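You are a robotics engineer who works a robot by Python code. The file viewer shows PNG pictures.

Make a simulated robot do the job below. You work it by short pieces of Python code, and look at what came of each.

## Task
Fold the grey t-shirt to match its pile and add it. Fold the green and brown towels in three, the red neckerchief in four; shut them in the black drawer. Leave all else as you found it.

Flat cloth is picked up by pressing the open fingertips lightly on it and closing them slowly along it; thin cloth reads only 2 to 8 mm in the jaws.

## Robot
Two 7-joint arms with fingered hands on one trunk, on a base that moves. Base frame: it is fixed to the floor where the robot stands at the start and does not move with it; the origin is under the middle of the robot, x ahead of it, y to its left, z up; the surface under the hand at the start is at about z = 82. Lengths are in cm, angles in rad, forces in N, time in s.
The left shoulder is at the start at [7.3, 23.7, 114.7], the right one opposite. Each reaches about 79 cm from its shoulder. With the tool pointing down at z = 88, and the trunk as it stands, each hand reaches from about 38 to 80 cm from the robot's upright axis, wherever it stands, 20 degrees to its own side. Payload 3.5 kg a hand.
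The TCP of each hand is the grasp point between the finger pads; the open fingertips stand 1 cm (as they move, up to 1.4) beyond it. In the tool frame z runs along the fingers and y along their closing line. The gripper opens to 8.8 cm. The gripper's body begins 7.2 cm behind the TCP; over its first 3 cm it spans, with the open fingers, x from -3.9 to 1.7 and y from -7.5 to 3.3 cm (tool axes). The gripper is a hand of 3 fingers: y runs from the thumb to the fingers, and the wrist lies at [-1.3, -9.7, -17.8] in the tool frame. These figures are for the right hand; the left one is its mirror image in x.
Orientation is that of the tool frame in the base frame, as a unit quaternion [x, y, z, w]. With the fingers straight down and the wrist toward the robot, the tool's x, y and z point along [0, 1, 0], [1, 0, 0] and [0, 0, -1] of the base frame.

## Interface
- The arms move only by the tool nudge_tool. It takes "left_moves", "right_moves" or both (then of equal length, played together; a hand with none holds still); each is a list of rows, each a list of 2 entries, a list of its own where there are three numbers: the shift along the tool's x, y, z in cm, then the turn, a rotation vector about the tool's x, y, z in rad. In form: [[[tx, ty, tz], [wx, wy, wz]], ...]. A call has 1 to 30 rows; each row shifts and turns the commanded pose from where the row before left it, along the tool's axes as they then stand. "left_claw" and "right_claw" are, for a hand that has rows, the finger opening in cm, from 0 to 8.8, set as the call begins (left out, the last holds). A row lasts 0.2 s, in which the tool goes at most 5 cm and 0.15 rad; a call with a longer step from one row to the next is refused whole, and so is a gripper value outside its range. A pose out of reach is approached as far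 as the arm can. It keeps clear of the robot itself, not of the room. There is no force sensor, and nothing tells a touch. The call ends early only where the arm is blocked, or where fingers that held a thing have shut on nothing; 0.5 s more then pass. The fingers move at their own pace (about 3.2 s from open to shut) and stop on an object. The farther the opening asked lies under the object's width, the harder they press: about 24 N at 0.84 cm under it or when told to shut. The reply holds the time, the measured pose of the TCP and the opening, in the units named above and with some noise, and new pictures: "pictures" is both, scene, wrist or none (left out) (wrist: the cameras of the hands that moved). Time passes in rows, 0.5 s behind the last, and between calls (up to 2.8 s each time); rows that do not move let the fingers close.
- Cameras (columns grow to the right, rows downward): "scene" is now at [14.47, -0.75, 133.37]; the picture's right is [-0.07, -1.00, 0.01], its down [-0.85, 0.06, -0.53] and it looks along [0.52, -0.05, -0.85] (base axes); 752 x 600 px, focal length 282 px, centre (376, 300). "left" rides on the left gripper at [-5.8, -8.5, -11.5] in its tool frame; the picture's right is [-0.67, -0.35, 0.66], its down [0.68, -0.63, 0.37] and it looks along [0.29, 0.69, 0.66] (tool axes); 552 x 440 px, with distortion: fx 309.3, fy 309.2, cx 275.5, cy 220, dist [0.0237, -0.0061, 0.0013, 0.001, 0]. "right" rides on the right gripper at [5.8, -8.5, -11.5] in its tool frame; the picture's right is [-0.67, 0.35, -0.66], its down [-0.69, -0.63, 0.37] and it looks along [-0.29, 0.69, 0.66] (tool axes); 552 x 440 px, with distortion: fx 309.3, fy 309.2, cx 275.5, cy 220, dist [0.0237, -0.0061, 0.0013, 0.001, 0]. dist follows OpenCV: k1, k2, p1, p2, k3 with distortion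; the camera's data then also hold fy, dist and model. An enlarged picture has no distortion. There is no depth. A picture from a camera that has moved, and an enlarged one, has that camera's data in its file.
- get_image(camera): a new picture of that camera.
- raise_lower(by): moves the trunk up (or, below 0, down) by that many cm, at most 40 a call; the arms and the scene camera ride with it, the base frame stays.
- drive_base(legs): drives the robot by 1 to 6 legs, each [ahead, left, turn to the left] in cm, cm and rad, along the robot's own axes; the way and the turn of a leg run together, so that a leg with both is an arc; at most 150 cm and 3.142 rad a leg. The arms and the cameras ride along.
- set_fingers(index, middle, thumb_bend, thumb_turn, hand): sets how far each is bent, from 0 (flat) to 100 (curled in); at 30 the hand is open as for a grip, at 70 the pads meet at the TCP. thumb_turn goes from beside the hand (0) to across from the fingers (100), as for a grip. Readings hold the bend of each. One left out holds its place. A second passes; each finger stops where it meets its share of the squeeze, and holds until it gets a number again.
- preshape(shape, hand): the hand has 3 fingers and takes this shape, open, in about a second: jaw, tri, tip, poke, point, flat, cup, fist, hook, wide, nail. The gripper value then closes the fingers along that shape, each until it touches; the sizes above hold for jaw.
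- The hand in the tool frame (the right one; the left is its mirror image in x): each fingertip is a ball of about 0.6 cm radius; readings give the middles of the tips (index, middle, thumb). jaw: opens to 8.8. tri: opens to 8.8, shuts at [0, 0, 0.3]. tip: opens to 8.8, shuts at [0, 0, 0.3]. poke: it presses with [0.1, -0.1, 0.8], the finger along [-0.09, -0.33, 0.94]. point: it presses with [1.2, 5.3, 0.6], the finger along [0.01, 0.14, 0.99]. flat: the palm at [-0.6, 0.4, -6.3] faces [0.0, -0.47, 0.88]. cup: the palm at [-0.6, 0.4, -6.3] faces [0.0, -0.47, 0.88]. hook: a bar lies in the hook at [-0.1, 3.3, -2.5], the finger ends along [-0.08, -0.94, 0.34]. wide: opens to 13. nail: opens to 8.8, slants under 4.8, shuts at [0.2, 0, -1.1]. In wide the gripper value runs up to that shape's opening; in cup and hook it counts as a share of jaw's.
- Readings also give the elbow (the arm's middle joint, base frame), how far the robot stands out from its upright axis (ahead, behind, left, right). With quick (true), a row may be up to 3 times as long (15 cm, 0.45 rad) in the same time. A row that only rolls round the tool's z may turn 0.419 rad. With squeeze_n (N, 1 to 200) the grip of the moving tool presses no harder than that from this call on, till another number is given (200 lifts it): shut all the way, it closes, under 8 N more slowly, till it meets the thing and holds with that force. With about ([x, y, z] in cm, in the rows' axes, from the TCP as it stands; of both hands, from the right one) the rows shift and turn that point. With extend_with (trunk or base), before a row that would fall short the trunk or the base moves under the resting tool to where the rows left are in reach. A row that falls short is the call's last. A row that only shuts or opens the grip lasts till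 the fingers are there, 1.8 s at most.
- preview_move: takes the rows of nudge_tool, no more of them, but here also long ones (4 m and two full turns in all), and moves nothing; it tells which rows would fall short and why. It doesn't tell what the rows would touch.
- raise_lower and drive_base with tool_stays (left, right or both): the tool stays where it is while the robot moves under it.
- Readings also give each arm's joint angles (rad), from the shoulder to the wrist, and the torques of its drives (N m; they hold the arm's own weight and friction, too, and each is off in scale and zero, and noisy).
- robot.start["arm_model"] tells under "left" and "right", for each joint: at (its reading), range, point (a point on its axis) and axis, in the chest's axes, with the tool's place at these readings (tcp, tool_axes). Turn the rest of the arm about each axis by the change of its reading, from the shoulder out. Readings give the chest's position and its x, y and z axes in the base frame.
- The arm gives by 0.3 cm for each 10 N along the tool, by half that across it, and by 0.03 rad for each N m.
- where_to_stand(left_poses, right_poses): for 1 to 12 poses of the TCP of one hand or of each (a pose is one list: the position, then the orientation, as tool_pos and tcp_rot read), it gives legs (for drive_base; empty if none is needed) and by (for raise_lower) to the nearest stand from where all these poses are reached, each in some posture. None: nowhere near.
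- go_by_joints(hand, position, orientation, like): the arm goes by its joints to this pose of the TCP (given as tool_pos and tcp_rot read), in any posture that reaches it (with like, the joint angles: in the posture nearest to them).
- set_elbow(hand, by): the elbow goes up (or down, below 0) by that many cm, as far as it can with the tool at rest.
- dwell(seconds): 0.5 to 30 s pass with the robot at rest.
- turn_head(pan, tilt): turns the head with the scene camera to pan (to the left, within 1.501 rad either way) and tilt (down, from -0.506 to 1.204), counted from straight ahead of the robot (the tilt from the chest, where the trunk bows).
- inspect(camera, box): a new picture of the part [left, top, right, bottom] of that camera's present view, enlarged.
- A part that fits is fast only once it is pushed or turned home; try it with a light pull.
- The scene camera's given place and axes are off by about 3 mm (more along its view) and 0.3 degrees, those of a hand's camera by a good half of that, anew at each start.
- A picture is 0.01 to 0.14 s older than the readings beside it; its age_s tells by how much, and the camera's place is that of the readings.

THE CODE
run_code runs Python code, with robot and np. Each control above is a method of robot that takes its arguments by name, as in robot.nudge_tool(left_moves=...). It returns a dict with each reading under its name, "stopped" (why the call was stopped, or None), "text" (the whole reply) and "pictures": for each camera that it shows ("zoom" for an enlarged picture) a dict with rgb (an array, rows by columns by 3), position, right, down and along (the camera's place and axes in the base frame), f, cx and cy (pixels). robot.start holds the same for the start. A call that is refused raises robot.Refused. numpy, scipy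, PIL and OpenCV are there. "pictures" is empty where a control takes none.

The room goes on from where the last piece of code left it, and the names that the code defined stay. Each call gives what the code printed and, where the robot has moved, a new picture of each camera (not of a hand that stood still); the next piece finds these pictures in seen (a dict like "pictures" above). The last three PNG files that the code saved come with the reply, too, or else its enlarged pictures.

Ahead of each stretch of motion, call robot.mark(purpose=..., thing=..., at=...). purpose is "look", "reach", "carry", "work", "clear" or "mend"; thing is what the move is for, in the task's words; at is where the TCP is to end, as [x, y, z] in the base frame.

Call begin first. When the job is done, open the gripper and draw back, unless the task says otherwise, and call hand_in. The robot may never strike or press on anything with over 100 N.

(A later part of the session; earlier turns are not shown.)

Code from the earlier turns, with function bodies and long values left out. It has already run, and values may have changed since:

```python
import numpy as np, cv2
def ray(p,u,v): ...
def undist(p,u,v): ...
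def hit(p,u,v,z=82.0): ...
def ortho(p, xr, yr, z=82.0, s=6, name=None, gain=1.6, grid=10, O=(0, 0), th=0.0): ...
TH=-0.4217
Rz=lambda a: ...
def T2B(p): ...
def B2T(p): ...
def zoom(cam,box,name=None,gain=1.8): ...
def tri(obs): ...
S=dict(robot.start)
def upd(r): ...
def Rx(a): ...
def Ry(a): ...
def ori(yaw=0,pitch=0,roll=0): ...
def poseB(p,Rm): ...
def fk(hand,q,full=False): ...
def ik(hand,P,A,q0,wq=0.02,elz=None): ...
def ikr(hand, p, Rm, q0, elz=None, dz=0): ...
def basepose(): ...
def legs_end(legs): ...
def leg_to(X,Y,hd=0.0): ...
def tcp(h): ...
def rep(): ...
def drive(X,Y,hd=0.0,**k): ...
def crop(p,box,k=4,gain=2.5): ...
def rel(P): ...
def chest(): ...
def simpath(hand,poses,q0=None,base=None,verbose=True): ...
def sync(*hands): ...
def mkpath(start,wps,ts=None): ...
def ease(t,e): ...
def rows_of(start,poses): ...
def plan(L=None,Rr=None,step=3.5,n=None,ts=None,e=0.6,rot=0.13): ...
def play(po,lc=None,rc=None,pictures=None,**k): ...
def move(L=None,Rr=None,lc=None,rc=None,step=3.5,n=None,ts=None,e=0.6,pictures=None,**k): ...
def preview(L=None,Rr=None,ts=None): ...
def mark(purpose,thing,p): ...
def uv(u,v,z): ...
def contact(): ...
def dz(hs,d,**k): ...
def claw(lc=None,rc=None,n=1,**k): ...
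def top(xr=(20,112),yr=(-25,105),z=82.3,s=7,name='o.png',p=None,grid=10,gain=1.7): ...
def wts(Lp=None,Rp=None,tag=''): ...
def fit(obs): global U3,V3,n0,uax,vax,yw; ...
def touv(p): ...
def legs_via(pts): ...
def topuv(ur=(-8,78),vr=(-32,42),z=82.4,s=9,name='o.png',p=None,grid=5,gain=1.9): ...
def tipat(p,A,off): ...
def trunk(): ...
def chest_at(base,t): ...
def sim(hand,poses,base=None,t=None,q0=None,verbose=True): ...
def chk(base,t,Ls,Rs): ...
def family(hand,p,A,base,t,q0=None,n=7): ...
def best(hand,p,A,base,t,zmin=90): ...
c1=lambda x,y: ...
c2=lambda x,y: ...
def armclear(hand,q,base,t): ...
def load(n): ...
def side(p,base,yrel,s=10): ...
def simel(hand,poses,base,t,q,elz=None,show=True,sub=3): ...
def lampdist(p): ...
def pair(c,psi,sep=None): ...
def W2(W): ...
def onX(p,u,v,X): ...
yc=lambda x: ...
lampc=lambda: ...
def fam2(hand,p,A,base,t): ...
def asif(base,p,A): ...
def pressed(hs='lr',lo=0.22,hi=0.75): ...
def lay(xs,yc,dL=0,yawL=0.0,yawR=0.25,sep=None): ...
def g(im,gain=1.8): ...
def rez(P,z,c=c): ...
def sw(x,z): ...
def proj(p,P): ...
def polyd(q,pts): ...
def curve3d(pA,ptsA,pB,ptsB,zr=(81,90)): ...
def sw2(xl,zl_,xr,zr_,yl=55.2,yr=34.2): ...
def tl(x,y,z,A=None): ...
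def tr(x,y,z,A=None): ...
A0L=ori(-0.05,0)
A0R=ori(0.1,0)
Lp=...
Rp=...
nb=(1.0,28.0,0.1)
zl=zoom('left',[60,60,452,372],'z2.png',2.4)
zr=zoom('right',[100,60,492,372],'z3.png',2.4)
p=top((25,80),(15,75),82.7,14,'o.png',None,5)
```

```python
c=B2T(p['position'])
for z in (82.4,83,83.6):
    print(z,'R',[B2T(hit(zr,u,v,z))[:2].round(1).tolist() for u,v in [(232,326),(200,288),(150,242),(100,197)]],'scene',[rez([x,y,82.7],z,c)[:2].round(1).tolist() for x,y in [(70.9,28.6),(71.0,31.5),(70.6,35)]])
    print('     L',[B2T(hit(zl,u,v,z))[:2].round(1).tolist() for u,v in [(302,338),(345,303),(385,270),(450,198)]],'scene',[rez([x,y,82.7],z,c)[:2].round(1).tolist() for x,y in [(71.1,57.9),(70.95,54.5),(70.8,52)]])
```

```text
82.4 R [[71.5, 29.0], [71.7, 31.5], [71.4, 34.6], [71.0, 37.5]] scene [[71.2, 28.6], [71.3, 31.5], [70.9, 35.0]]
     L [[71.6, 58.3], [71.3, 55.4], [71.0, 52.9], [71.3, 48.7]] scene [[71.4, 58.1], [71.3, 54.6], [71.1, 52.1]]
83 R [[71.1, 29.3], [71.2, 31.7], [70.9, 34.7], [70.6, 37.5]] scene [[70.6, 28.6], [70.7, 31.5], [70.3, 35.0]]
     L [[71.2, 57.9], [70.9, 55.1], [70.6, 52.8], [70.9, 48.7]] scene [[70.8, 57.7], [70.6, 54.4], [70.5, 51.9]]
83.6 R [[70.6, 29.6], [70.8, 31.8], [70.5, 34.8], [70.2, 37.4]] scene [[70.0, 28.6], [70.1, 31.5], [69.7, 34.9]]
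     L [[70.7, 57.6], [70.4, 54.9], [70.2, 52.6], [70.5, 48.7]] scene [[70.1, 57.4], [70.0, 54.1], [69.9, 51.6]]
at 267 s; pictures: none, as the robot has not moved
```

```python
A0L=ori(-0.03,0); A0R=ori(0.05,0)
mark('reach','green towel',[69.0,55.2,82.85])
move([([69.0,55.2,84.6],A0L),([69.0,55.2,82.85],A0L)],[([69.0,31.8,84.6],A0R),([69.0,31.8,82.85],A0R)],step=1.2)
contact(); pressed()
claw(0,0)
rep(); contact()
zl=zoom('left',[160,160,452,400],'z2.png',2.4)
zr=zoom('right',[100,160,392,400],'z3.png',2.4)
p=top((25,80),(15,75),82.7,14,'o.png',None,5)
```

```text
left dz [-0.18 -0.02  0.35] z 83.2 gap 2.76 tips [[-0.44, 2.03, 0.39], [0.92, 2.01, 0.31], [-0.04, -2.03, 0.15]] tq [15.86, 3.0, 2.72, -1.71, 0.13, -0.12, -0.07]
right dz [-0.12 -0.02  0.42] z 83.27 gap 2.67 tips [[0.56, 2.02, 0.31], [-0.85, 2.04, 0.27], [-0.01, -1.94, 0.27]] tq [16.58, 1.43, 3.48, -0.37, 0.29, 0.0, -0.08]
t 271.1 base [ 1.532 27.857  0.101] stopped None trunk [-25.1, 20.3]
left [68.8  55.1  83.27] y [ 1.   -0.03  0.  ] z [ 0. -0. -1.] gap 0.0 elbow [ 33.  62. 114.] q [1.466, 0.599, -1.805, 0.777, 1.71, -0.555, 0.682]
right [68.83 31.83 83.1 ] y [1.   0.05 0.  ] z [ 0.  0. -1.] gap 0.0 elbow [ 38.  12. 110.] q [1.443, 0.201, -1.491, 0.616, 1.244, -0.963, 1.321]
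left dz [-0.2  -0.1   0.42] z 83.27 gap 0.0 tips [[-0.66, 0.02, 0.33], [0.8, -0.09, 0.18], [0.02, -1.21, 0.37]] tq [14.34, 3.88, 2.34, -2.22, -0.08, -0.43, -0.11]
right dz [-0.17  0.03  0.25] z 83.1 gap 0.0 tips [[0.5, -0.42, 0.08], [-0.86, -0.17, 0.22], [-0.2, -0.2, -0.05]] tq [18.09, 2.82, 3.44, -0.48, -0.02, -0.31, -0.05]
at 271 s; pictures: scene, right, left, z2.png, z3.png, o.png
```

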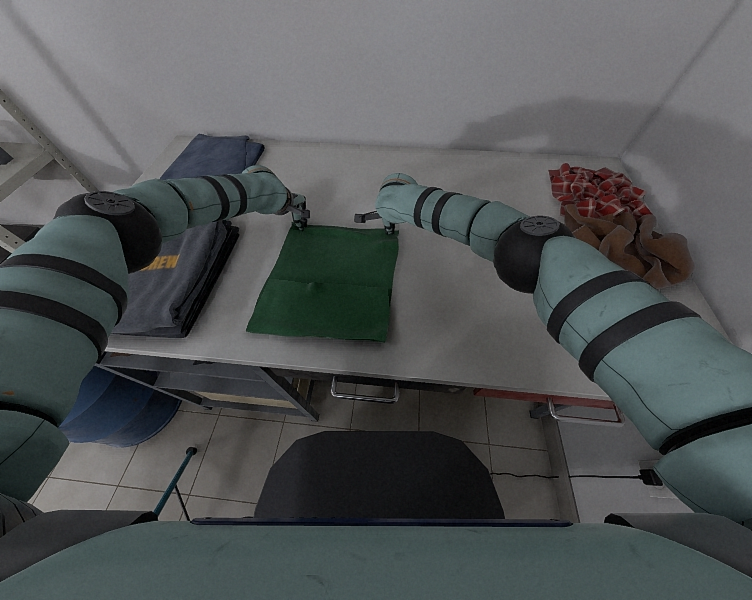

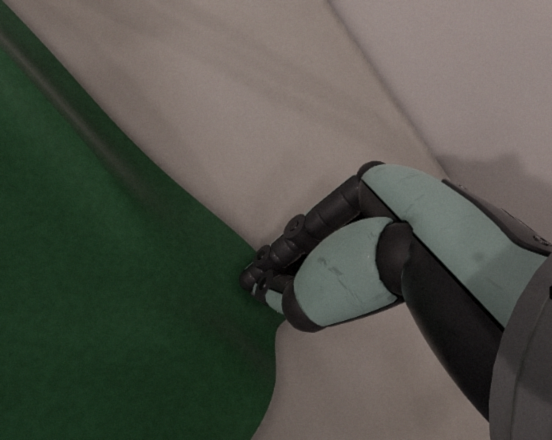

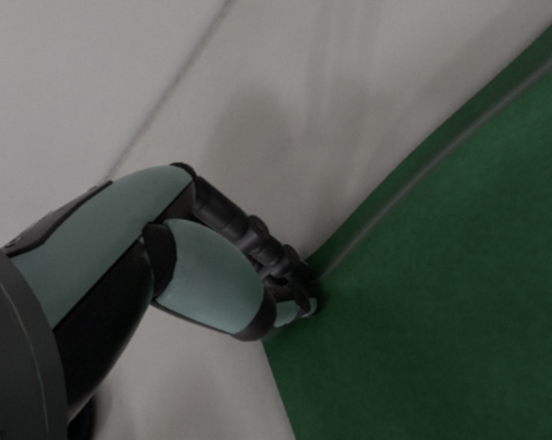

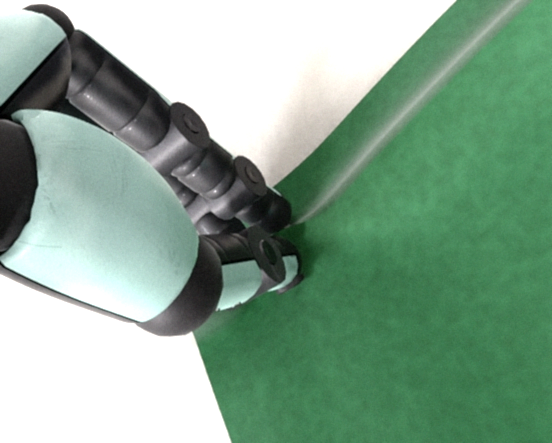

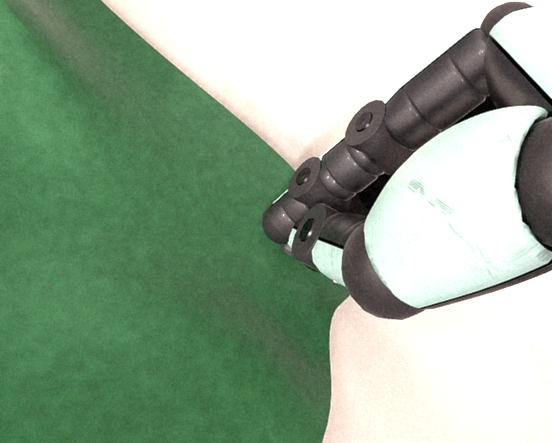

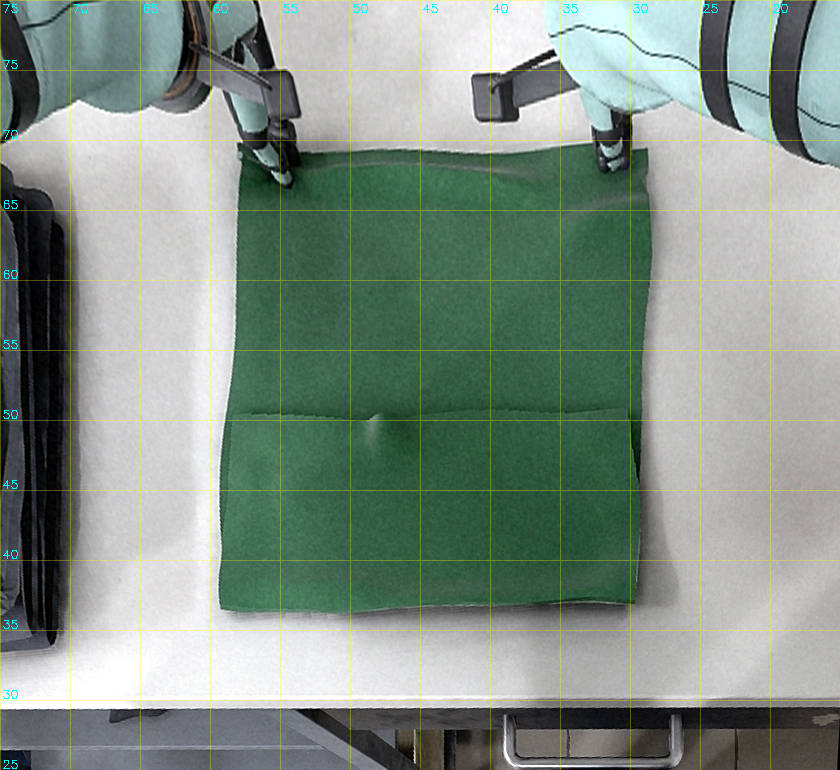

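```python
mark('work','green towel',[68.3,55.2,86])
move([([68.6,55.2,86],A0L)],[([68.6,31.8,86],A0R)],step=1.2)
rep(); contact()
zl=zoom('left',[160,160,452,400],'z2.png',2.4)
zr=zoom('right',[100,160,392,400],'z3.png',2.4)
zs=zoom('scene',[250,170,420,300],'z1.png',2.2)
```

```text
t 273.1 base [ 1.541 27.862  0.101] stopped None trunk [-25.1, 20.3]
left [68.35 55.17 86.1 ] y [ 1.   -0.03  0.  ] z [ 0.  0. -1.] gap 0.0 elbow [ 33.  64. 116.] q [1.536, 0.684, -1.831, 0.929, 1.653, -0.586, 0.803]
right [68.48 31.78 86.08] y [1.   0.05 0.  ] z [ 0.  0. -1.] gap 0.0 elbow [ 39.  10. 112.] q [1.482, 0.293, -1.473, 0.798, 1.251, -1.068, 1.419]
left dz [-0.25 -0.03  0.1 ] z 86.1 gap 0.0 tips [[-0.67, -0.11, 0.28], [0.78, -0.3, 0.24], [0.02, -1.21, 0.37]] tq [19.3, 4.38, 4.61, -2.47, -0.05, 0.25, -0.02]
right dz [-0.12 -0.02  0.08] z 86.08 gap 0.0 tips [[0.56, -0.1, 0.2], [-0.95, 0.19, 0.25], [-0.17, -0.46, -0.04]] tq [20.96, 2.55, 5.86, -0.39, -0.12, 0.16, -0.03]
at 273 s; pictures: scene, right, left, z2.png, z3.png, z1.png
```

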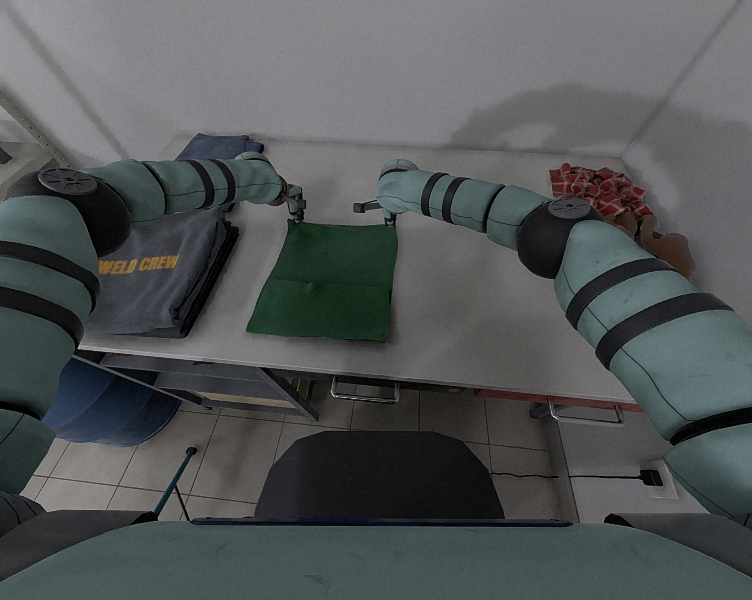

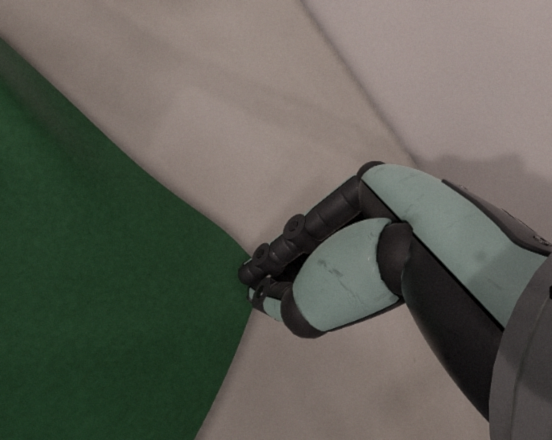

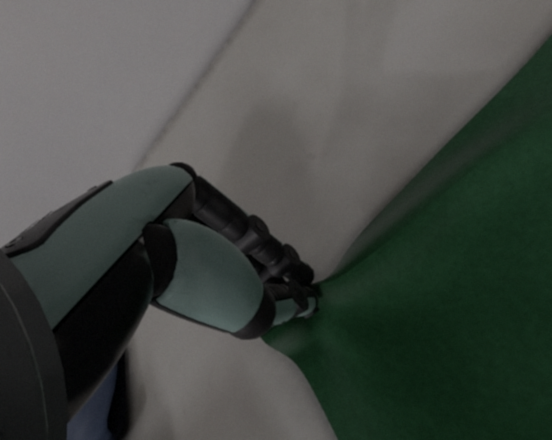

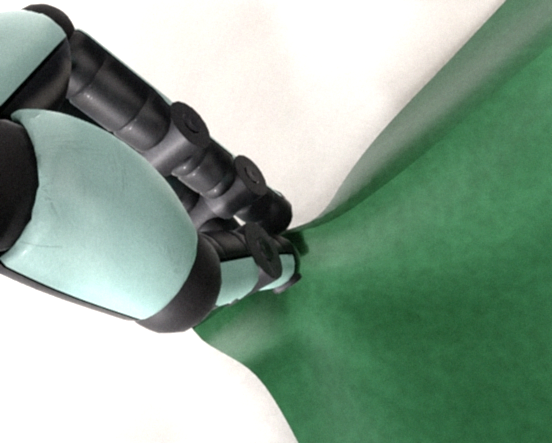

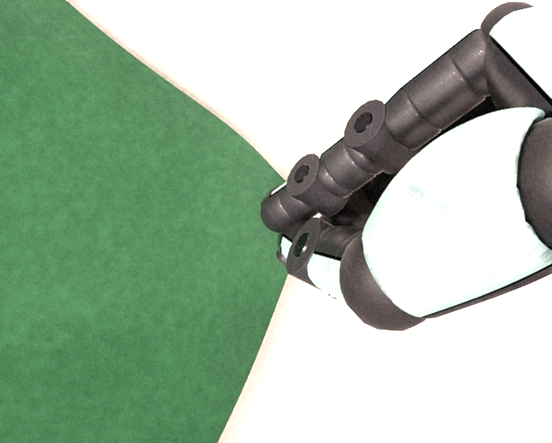

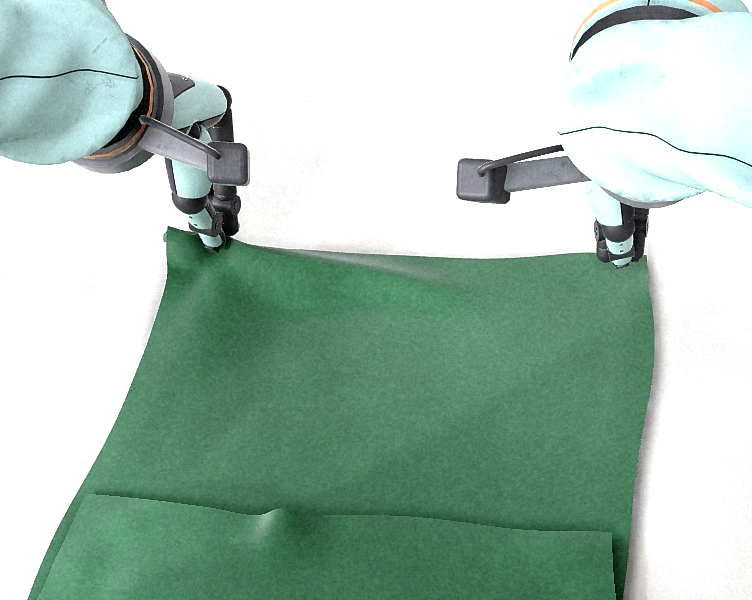

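```python
for z in (82.4,83):
    print(z,'R',[B2T(hit(zr,u,v,z))[:2].round(1).tolist() for u,v in [(285,175),(240,130),(150,65),(288,275),(225,430)]],'scene',[B2T(hit(zs,u,v,z))[:2].round(1).tolist() for u,v in [(646,255),(590,253),(520,256),(655,330)]])
```

```text
82.4 R [[72.2, 31.6], [72.1, 33.9], [71.4, 37.5], [69.4, 29.6], [64.6, 29.0]] scene [[71.7, 29.6], [71.6, 33.0], [70.9, 37.3], [65.6, 28.7]]
83 R [[71.7, 31.8], [71.7, 34.0], [70.9, 37.5], [69.0, 29.9], [64.4, 29.3]] scene [[71.1, 29.6], [70.9, 33.0], [70.2, 37.2], [65.0, 28.7]]
at 273 s; pictures: none, as the robot has not moved
```

```python
A0R=ori(0.05,0.03)
mark('mend','green towel',[68.9,32.4,82.8])
move(None,[([68.8,32.3,85.2],A0R),([68.9,32.4,84.3],A0R)],rc=3.7,n=4)
print(S['right_finger_gap'])
move(None,[([68.9,32.4,82.8],A0R)],step=1.0)
contact(); pressed('r')
claw(None,0)
contact()
zr=zoom('right',[100,160,392,400],'z3.png',2.4)
zs=zoom('scene',[250,170,420,300],'z1.png',2.2)
```

```text
3.56
left dz [-0.37 -0.04  0.17] z 86.17 gap 0.0 tips [[-0.62, 0.01, 0.34], [0.78, -0.3, 0.24], [0.02, -1.21, 0.37]] tq [18.6, 3.55, 5.03, -2.93, 0.07, 0.12, -0.04]
right dz [-0.18 -0.    0.45] z 83.25 gap 3.6 tips [[0.55, 2.4, 0.39], [-0.86, 2.38, 0.37], [-0.04, -2.35, 0.19]] tq [14.77, 1.06, 3.18, -0.21, 0.48, -0.02, -0.07]
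left dz [-0.37 -0.04  0.17] z 86.17 gap 0.0 tips [[-0.62, 0.01, 0.34], [0.78, -0.3, 0.24], [0.02, -1.21, 0.37]] tq [18.93, 3.81, 4.83, -2.97, 0.11, 0.17, -0.05]
right dz [-0.21  0.04  0.47] z 83.27 gap 0.0 tips [[0.51, 0.08, 0.28], [-0.84, 0.09, 0.24], [0.07, -1.09, 0.27]] tq [14.39, 1.76, 2.77, -0.74, 0.19, 0.07, -0.09]
at 278 s; pictures: scene, right, z3.png, z1.png
```

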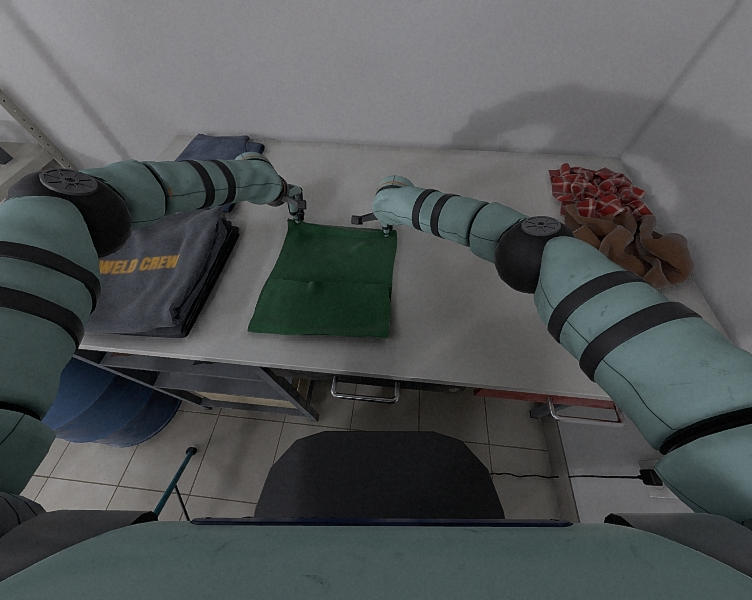

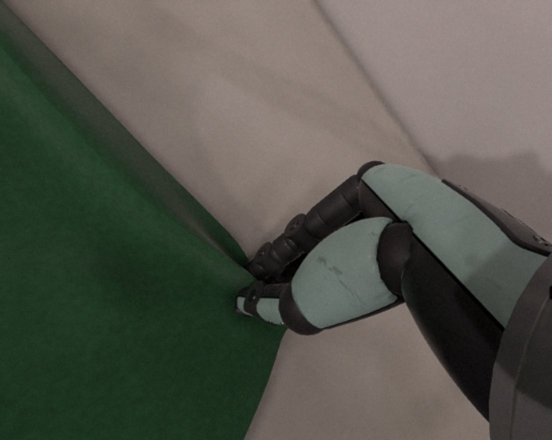

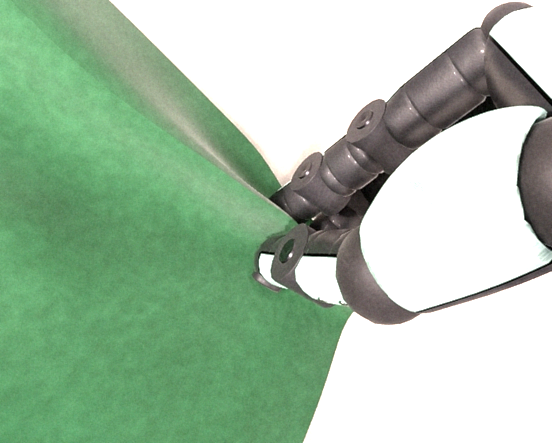

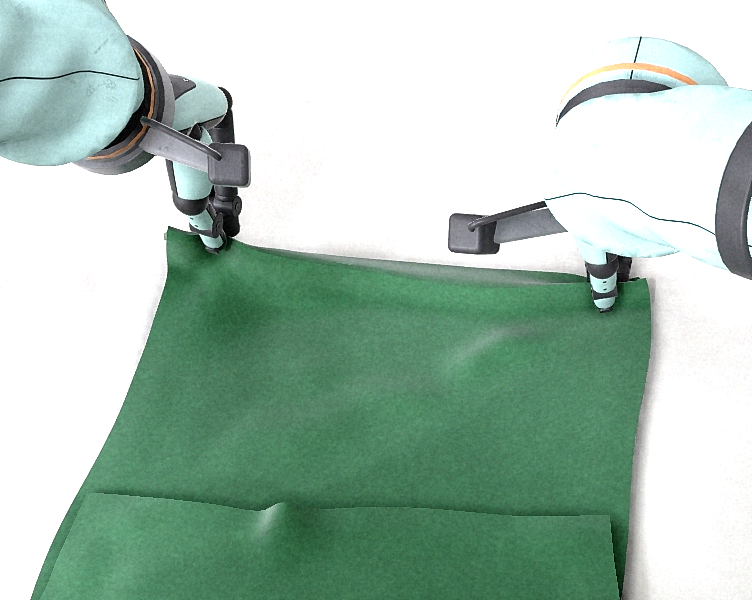

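```python
def greenmask(im):
    im=im.astype(float); return (im[...,1]>1.25*im[...,0])&(im[...,1]>1.1*im[...,2])&(im[...,1]>18)
def edgesX(p,z,ys,xr=(28,90),mask=greenmask):
    out=[]; xs=np.arange(xr[0],xr[1],0.05)
    for y in ys:
        uv=proj(p,np.array([T2B([x,y,z]) for x in xs])); ok=(uv[:,0]>=0)&(uv[:,1]>=0)&(uv[:,0]<p['rgb'].shape[1]-1)&(uv[:,1]<p['rgb'].shape[0]-1)
        m=np.zeros(len(xs),bool); m[ok]=mask(p['rgb'][np.round(uv[ok,1]).astype(int),np.round(uv[ok,0]).astype(int)])
        out.append((y,round(xs[m].min(),1),round(xs[m].max(),1)) if m.any() else (y,None,None))
    return out
q=zoom('scene',[235,200,425,352],None)
print(edgesX(q,82.8,[57,55,50,45,40,33,31]))
def PL(x,y,z,pit): return (np.array([x,y,z]),ori(-0.03,pit))
def PR(x,y,z,pit): return (np.array([x,y,z]),ori(0.05,pit))
arc=[(67.3,89,0.08),(62.5,94,0.2),(55,96.3,0.38),(48,94.3,0.55),(43.5,89.5,0.68),(41.8,86.8,0.72)]
ys=np.linspace(0,1,len(arc))
mark('work','green towel',[41.8,56,86.8])
move([PL(x,55.2+0.9*k,z,t) for (x,z,t),k in zip(arc,ys)],[PR(x+0.5*k,32.3+0.7*k,z,t) for (x,z,t),k in zip(arc,ys)],step=2.5)
rep(); print(S['left_fingertips'],S['right_fingertips'])
p=top((25,80),(15,75),83.2,14,'o.png',None,5)
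```

```text
[(57, np.float64(36.4), np.float64(72.1)), (55, np.float64(36.5), np.float64(70.0)), (50, np.float64(36.6), np.float64(69.2)), (45, np.float64(37.1), np.float64(68.5)), (40, np.float64(37.4), np.float64(68.2)), (33, np.float64(37.9), np.float64(69.0)), (31, np.float64(37.9), np.float64(68.7))]
t 283.1 base [ 1.541 27.862  0.101] stopped None trunk [-25.1, 20.3]
left [41.59 56.06 86.81] y [ 0.75 -0.03  0.66] z [ 0.66 -0.02 -0.76] gap 0.0 elbow [ 16.  80. 112.] q [0.915, 1.292, -1.744, 2.267, -0.36, -1.504, 2.567]
right [42.19 32.98 86.82] y [0.75 0.04 0.66] z [ 0.66  0.03 -0.75] gap 0.0 elbow [33.  4. 98.] q [0.976, 0.332, -1.604, 1.951, 0.433, -2.466, 2.695]
[[-0.62, 0.01, 0.34], [0.85, -0.22, 0.19], [-0.06, -0.99, 0.33]] [[0.69, 0.18, 0.22], [-0.94, 0.1, 0.32], [-0.03, -1.0, 0.34]]
at 283 s; pictures: scene, right, left, o.png
```

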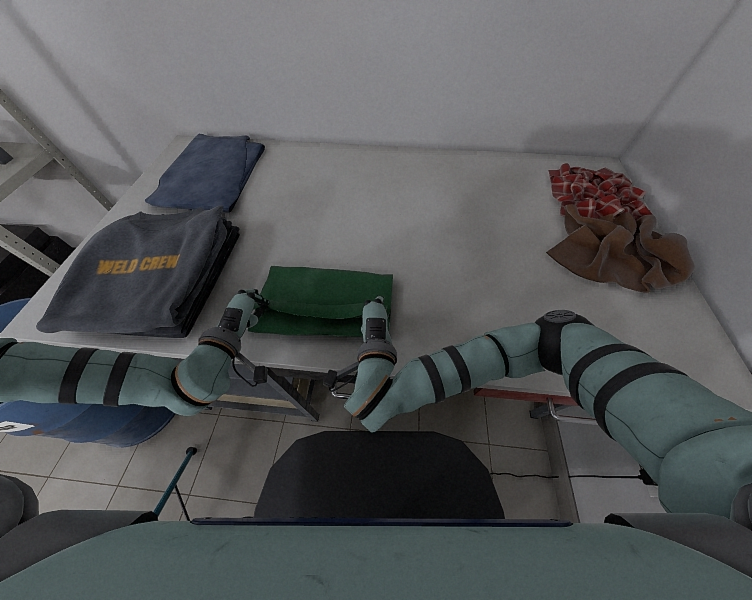

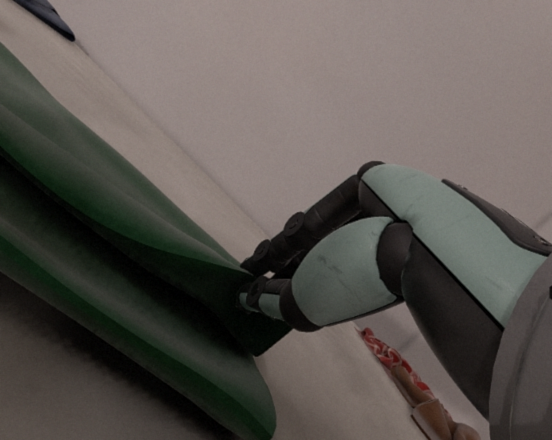

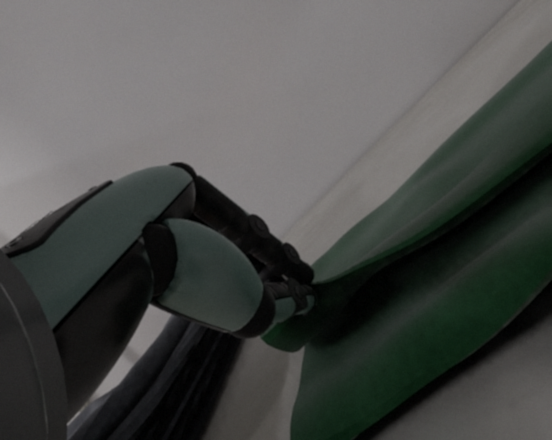

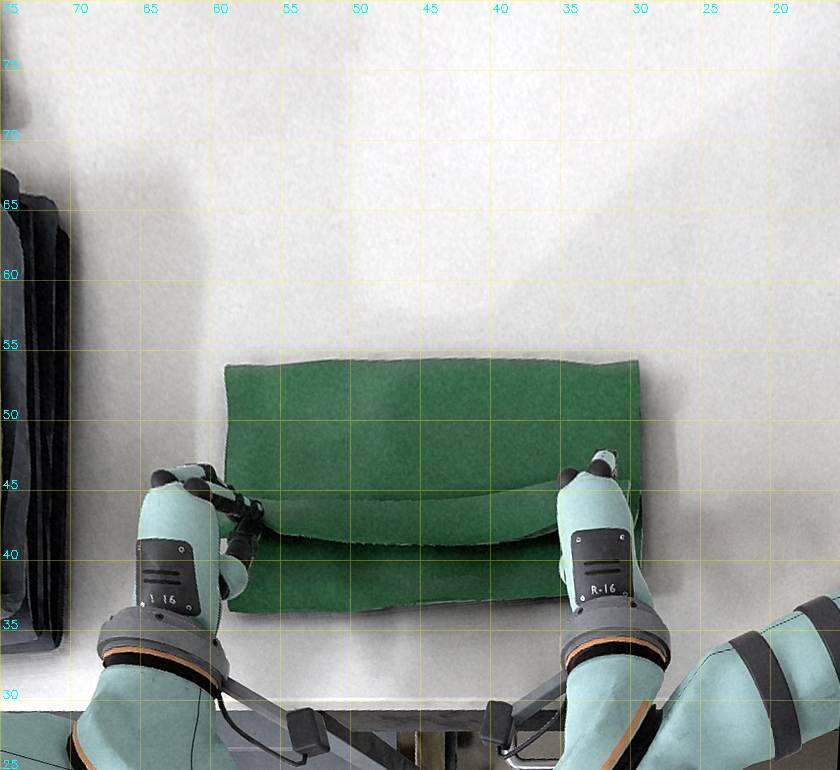

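```python
mark('work','green towel',[41.6,55.7,85.7])
move([PL(41.6,55.7,85.7,0.75)],[PR(42.4,32.9,85.7,0.75)],step=1.0)
move([PL(41.5,55.7,85.9,0.75),PL(41.3,55.7,86.6,0.6),PL(42.2,55.7,88,0.2)],[PR(42.3,32.9,85.9,0.75),PR(42.1,32.9,86.6,0.6),PR(43,32.9,88,0.2)],lc=4.0,rc=4.0,n=9)
rep()
zl=zoom('left',[200,100,552,440],'z2.png',3.0)
zr=zoom('right',[0,100,352,440],'z3.png',3.0)
p=top((25,65),(20,70),84,18,'o.png',None,5)
```

```text
t 286.1 base [ 1.532 27.857  0.101] stopped None trunk [-25.1, 20.3]
left [41.98 55.7  88.13] y [ 0.98 -0.03  0.2 ] z [ 0.2  -0.01 -0.98] gap 4.06 elbow [ 19.  79. 120.] q [1.323, 1.386, -1.791, 2.344, 0.424, -1.143, 2.117]
right [42.87 32.89 88.12] y [0.98 0.05 0.2 ] z [ 0.2   0.01 -0.98] gap 3.94 elbow [32.  3. 98.] q [0.916, 0.358, -1.169, 2.037, 0.88, -2.321, 2.313]
at 286 s; pictures: scene, right, left, z2.png, z3.png, o.png
```

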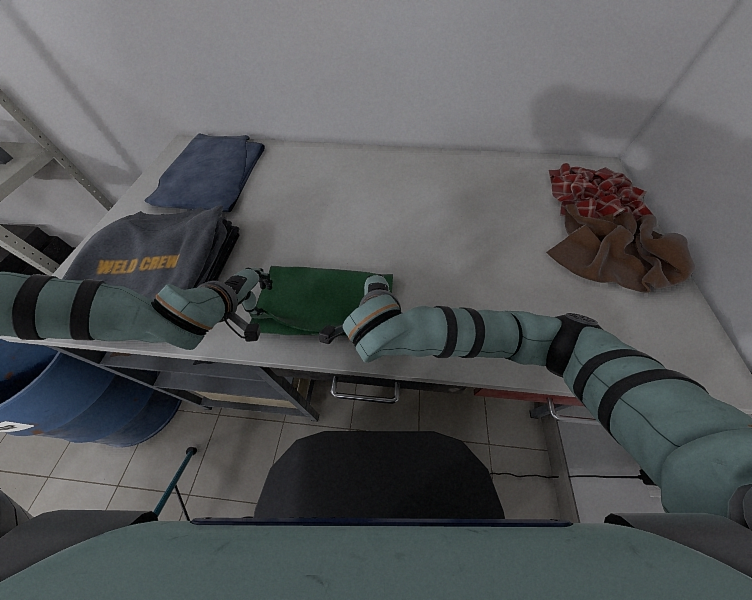

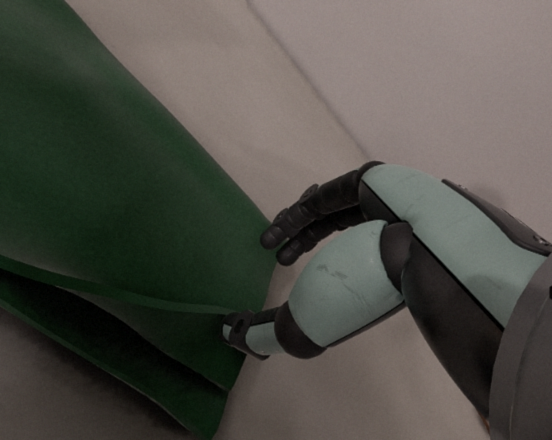

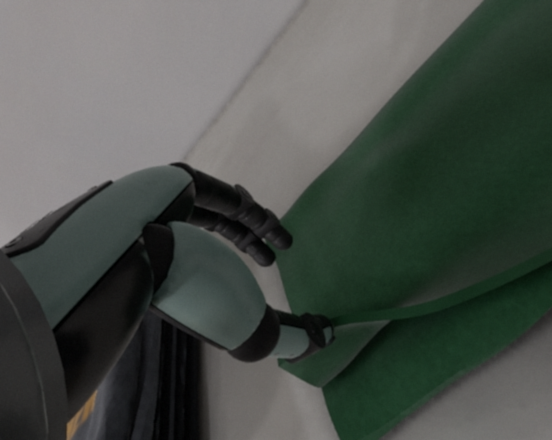

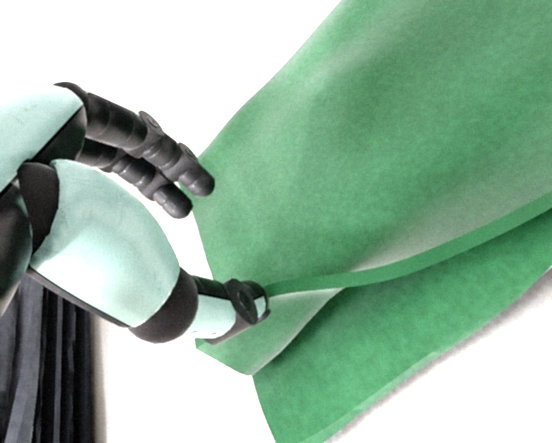

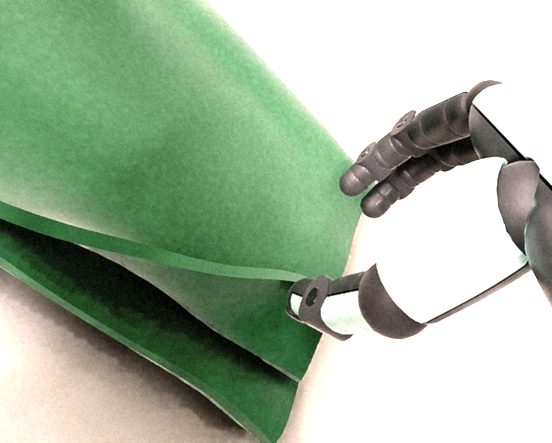

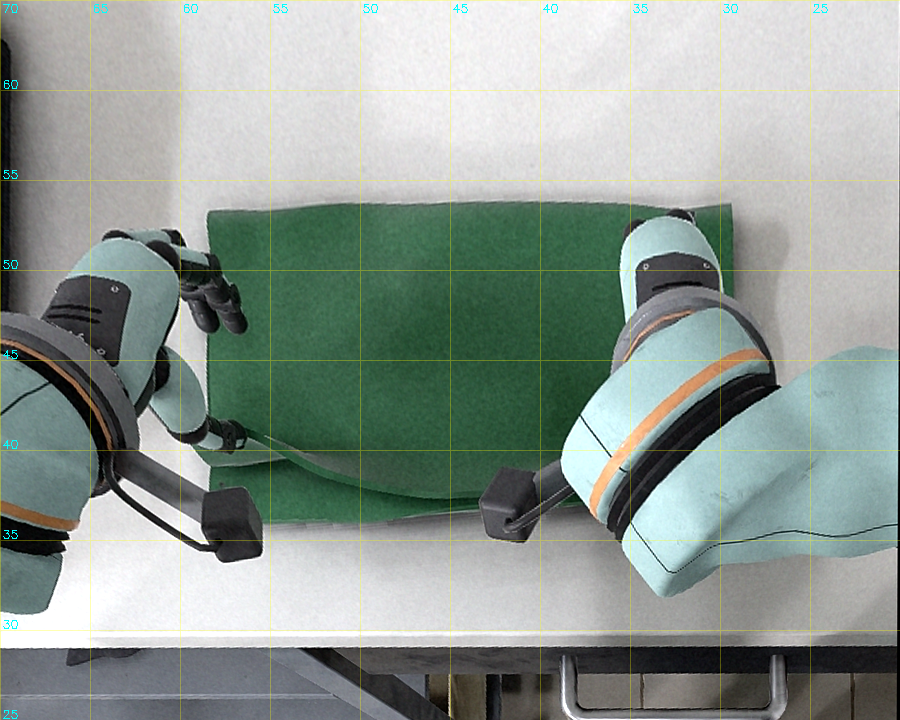

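```python
mark('clear','green towel',[38,55,94])
move([PL(39.0,55.7,88.3,0.15),PL(38,55.7,90.5,0.1),PL(39,55.5,95,0.1)],[PR(39.9,32.9,88.3,0.15),PR(39,32.5,90.5,0.1),PR(41,29,95,0.1)],step=1.8)
rep()
p=top((25,65),(20,70),83.6,18,'o.png',None,5)
```

```text
t 288.4 base [ 1.541 27.862  0.101] stopped None trunk [-25.1, 20.3]
left [38.74 55.51 95.07] y [ 0.99 -0.03  0.1 ] z [ 0.1  -0.01 -1.  ] gap 4.06 elbow [ 17.  78. 129.] q [1.944, 1.478, -2.246, 2.508, 0.684, -1.054, 2.098]
right [40.93 28.93 95.09] y [0.99 0.05 0.1 ] z [ 0.1   0.01 -0.99] gap 3.94 elbow [25.  7. 92.] q [0.621, 0.108, -0.716, 2.244, 1.089, -2.857, 2.114]
at 288 s; pictures: scene, right, left, o.png
```

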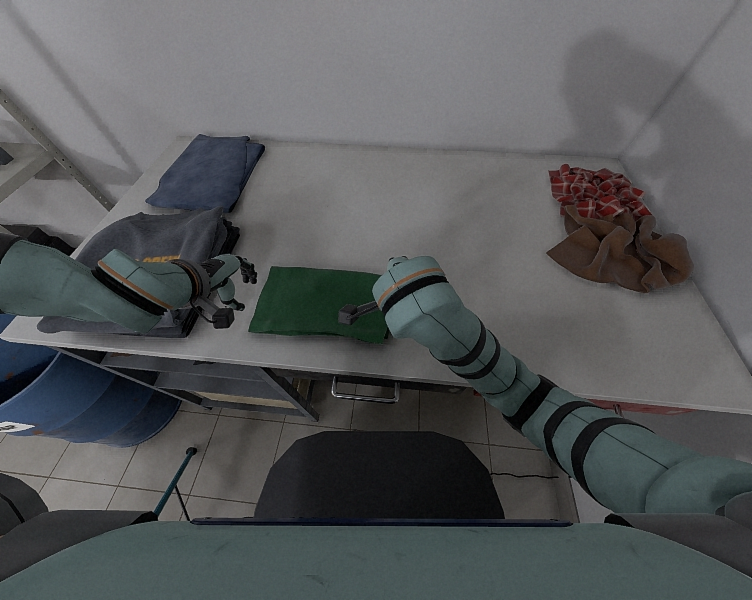

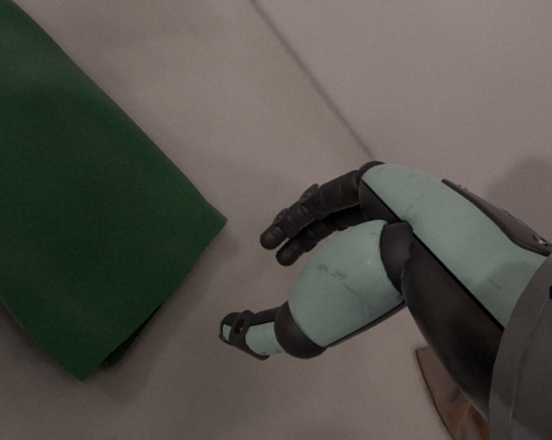

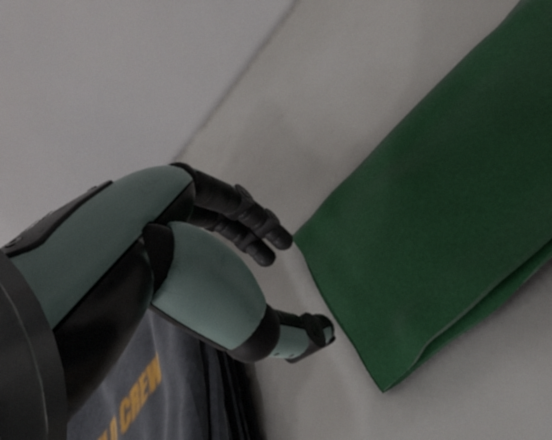

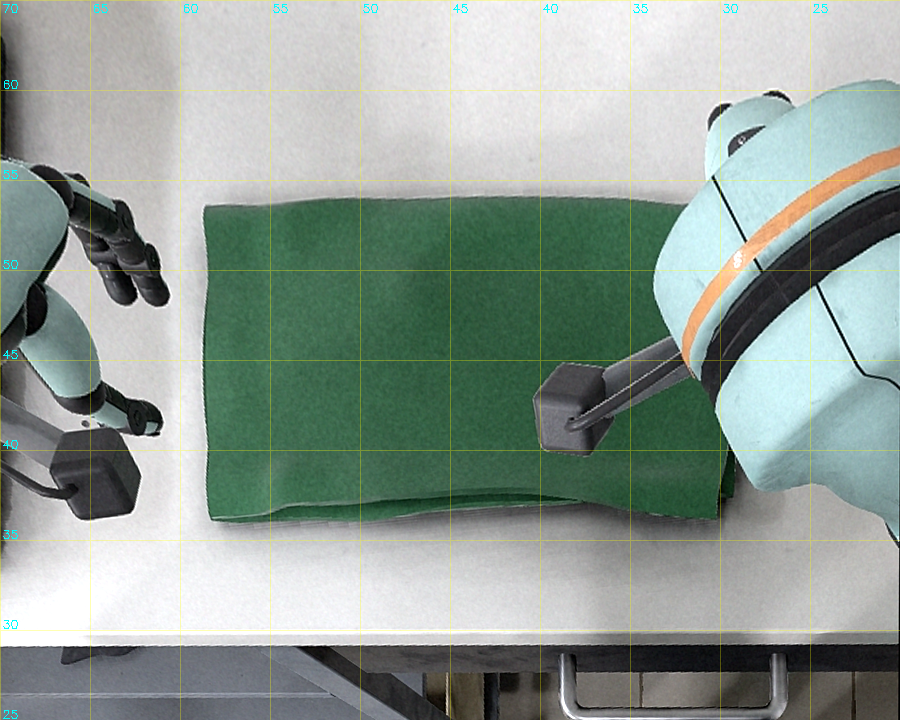

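```python
zB=zoom('scene',[535,180,705,305],'z1.png',2.2)
ortho(zB,(48,92),(-46,-4),z=83,s=20,th=TH,name='o.png',grid=5,gain=2.2)
print(B2T(zB['position']))
```

```text
[ 13.43996182  29.28682854 136.92      ]
at 288 s; pictures: z1.png, o.png
```

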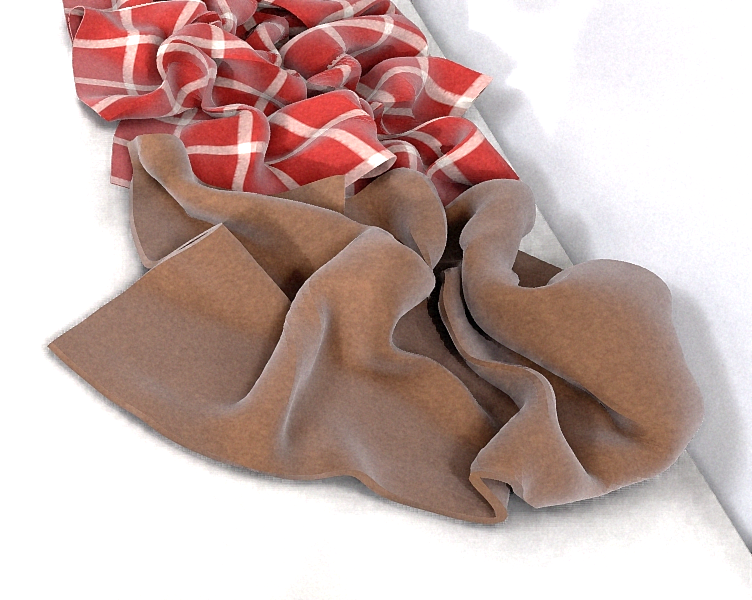

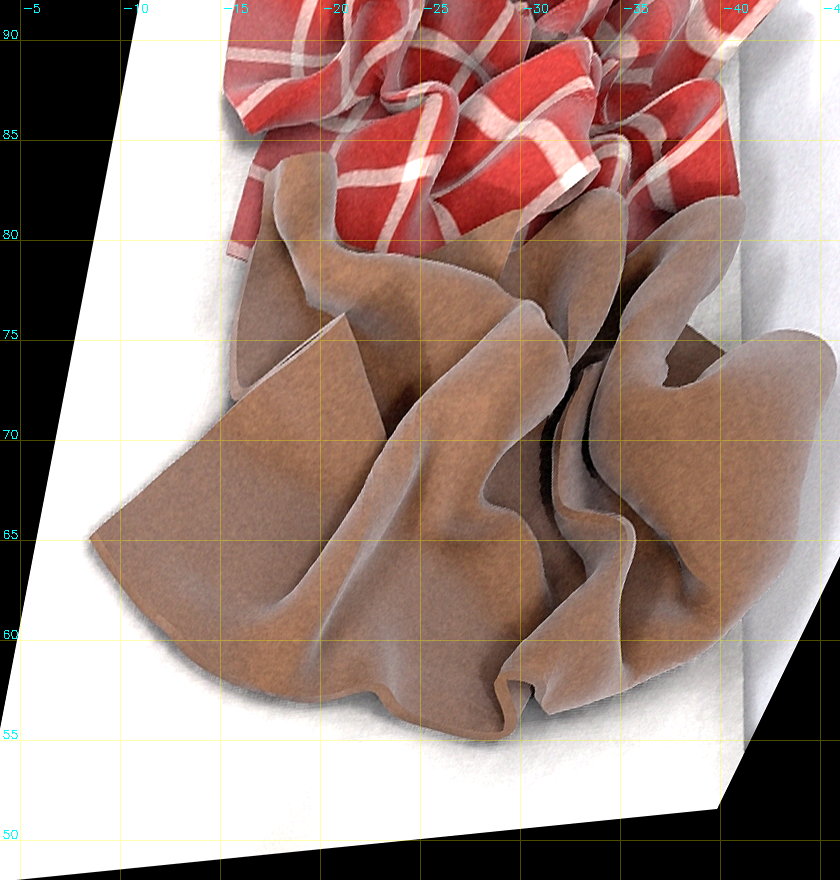

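```python
mark('reach','brown towel',[57,-3,97])
move([([45,52,99],ori(-0.05,0.1))],[([50,22,98],ori(0,0.1)),([56,19,98],ori(-0.2,0.1))],step=3.5)
rep()
drive(1.5,11,0.0); sync(); rep()
zB=zoom('scene',[400,165,640,345],'z1.png',2.2)
zr=zoom('right',[0,0,552,440],'z3.png',2.0)
```

```text
t 290.3 base [ 1.532 27.857  0.101] stopped None trunk [-25.1, 20.3]
left [44.74 51.94 99.11] y [ 0.99 -0.05  0.1 ] z [ 0.1  -0.01 -0.99] gap 4.06 elbow [ 21.  75. 131.] q [2.03, 1.328, -2.1, 2.346, 0.974, -1.018, 1.976]
right [55.88 18.94 98.14] y [ 0.97 -0.2   0.1 ] z [ 0.1  -0.02 -0.99] gap 3.94 elbow [32. -0. 98.] q [0.838, 0.398, -0.438, 1.939, 1.065, -2.468, 1.876]
t 292.4 base [ 9.8300e-01  1.0634e+01 -4.0000e-03] stopped None trunk [-25.1, 20.3]
left [46.96 29.87 99.06] y [ 0.98 -0.15  0.1 ] z [ 0.1  -0.01 -0.99] gap 4.06 elbow [ 26.  55. 131.] q [2.028, 1.326, -2.1, 2.344, 0.974, -1.018, 1.974]
right [54.56 -4.14 98.11] y [ 0.95 -0.3   0.1 ] z [ 0.1  -0.03 -0.99] gap 3.94 elbow [ 29. -21.  98.] q [0.838, 0.4, -0.44, 1.939, 1.063, -2.466, 1.876]
at 292 s; pictures: scene, right, left, z1.png, z3.png
```

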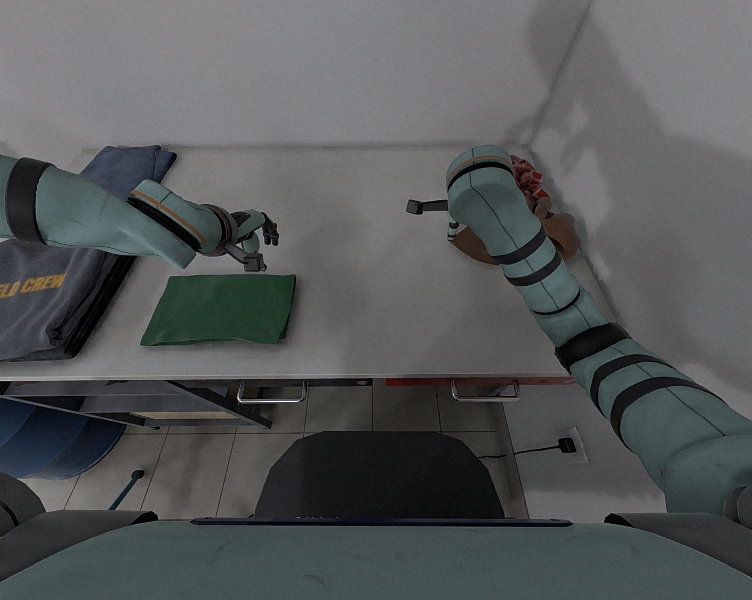

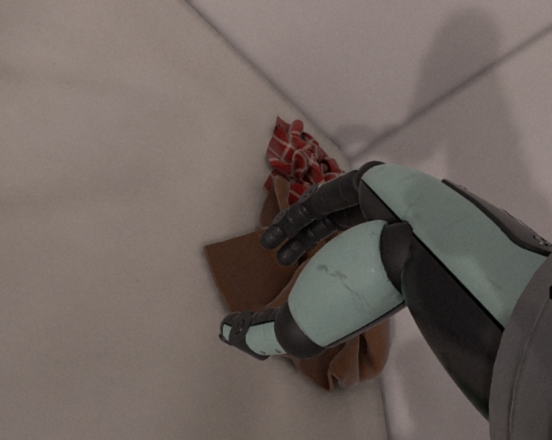

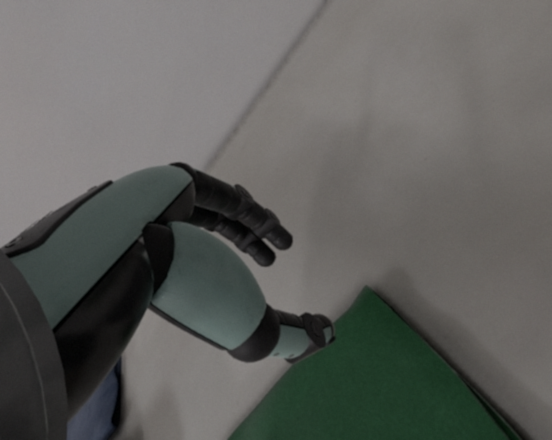

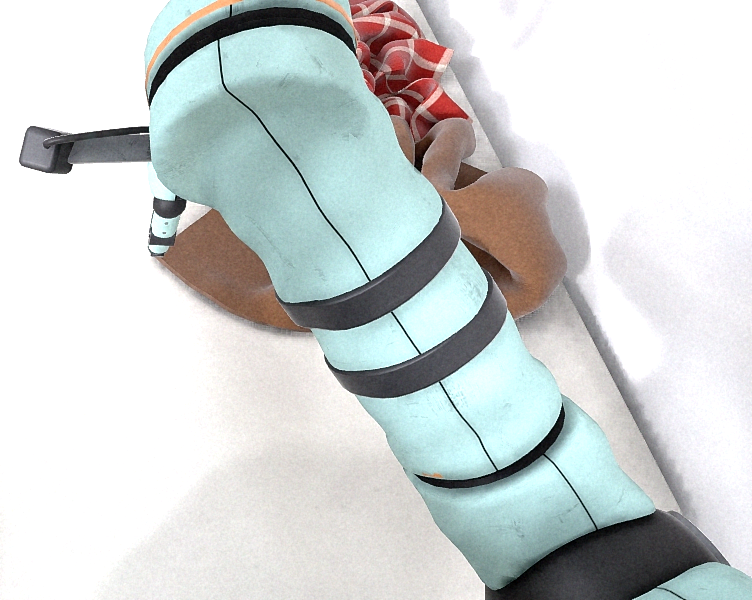

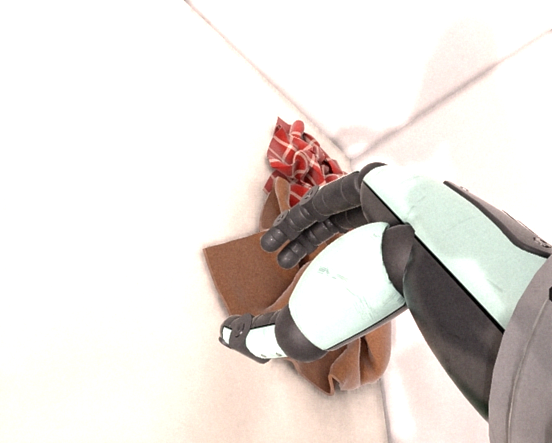

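```python
zr2=zoom('right',[280,310,400,406],'z1.png',2.6)
zr3=zoom('right',[190,170,340,320],'z2.png',2.6)
zs2=zoom('scene',[500,200,600,280],'z3.png',2.2)
```

```text
at 292 s; pictures: z1.png, z2.png, z3.png
```

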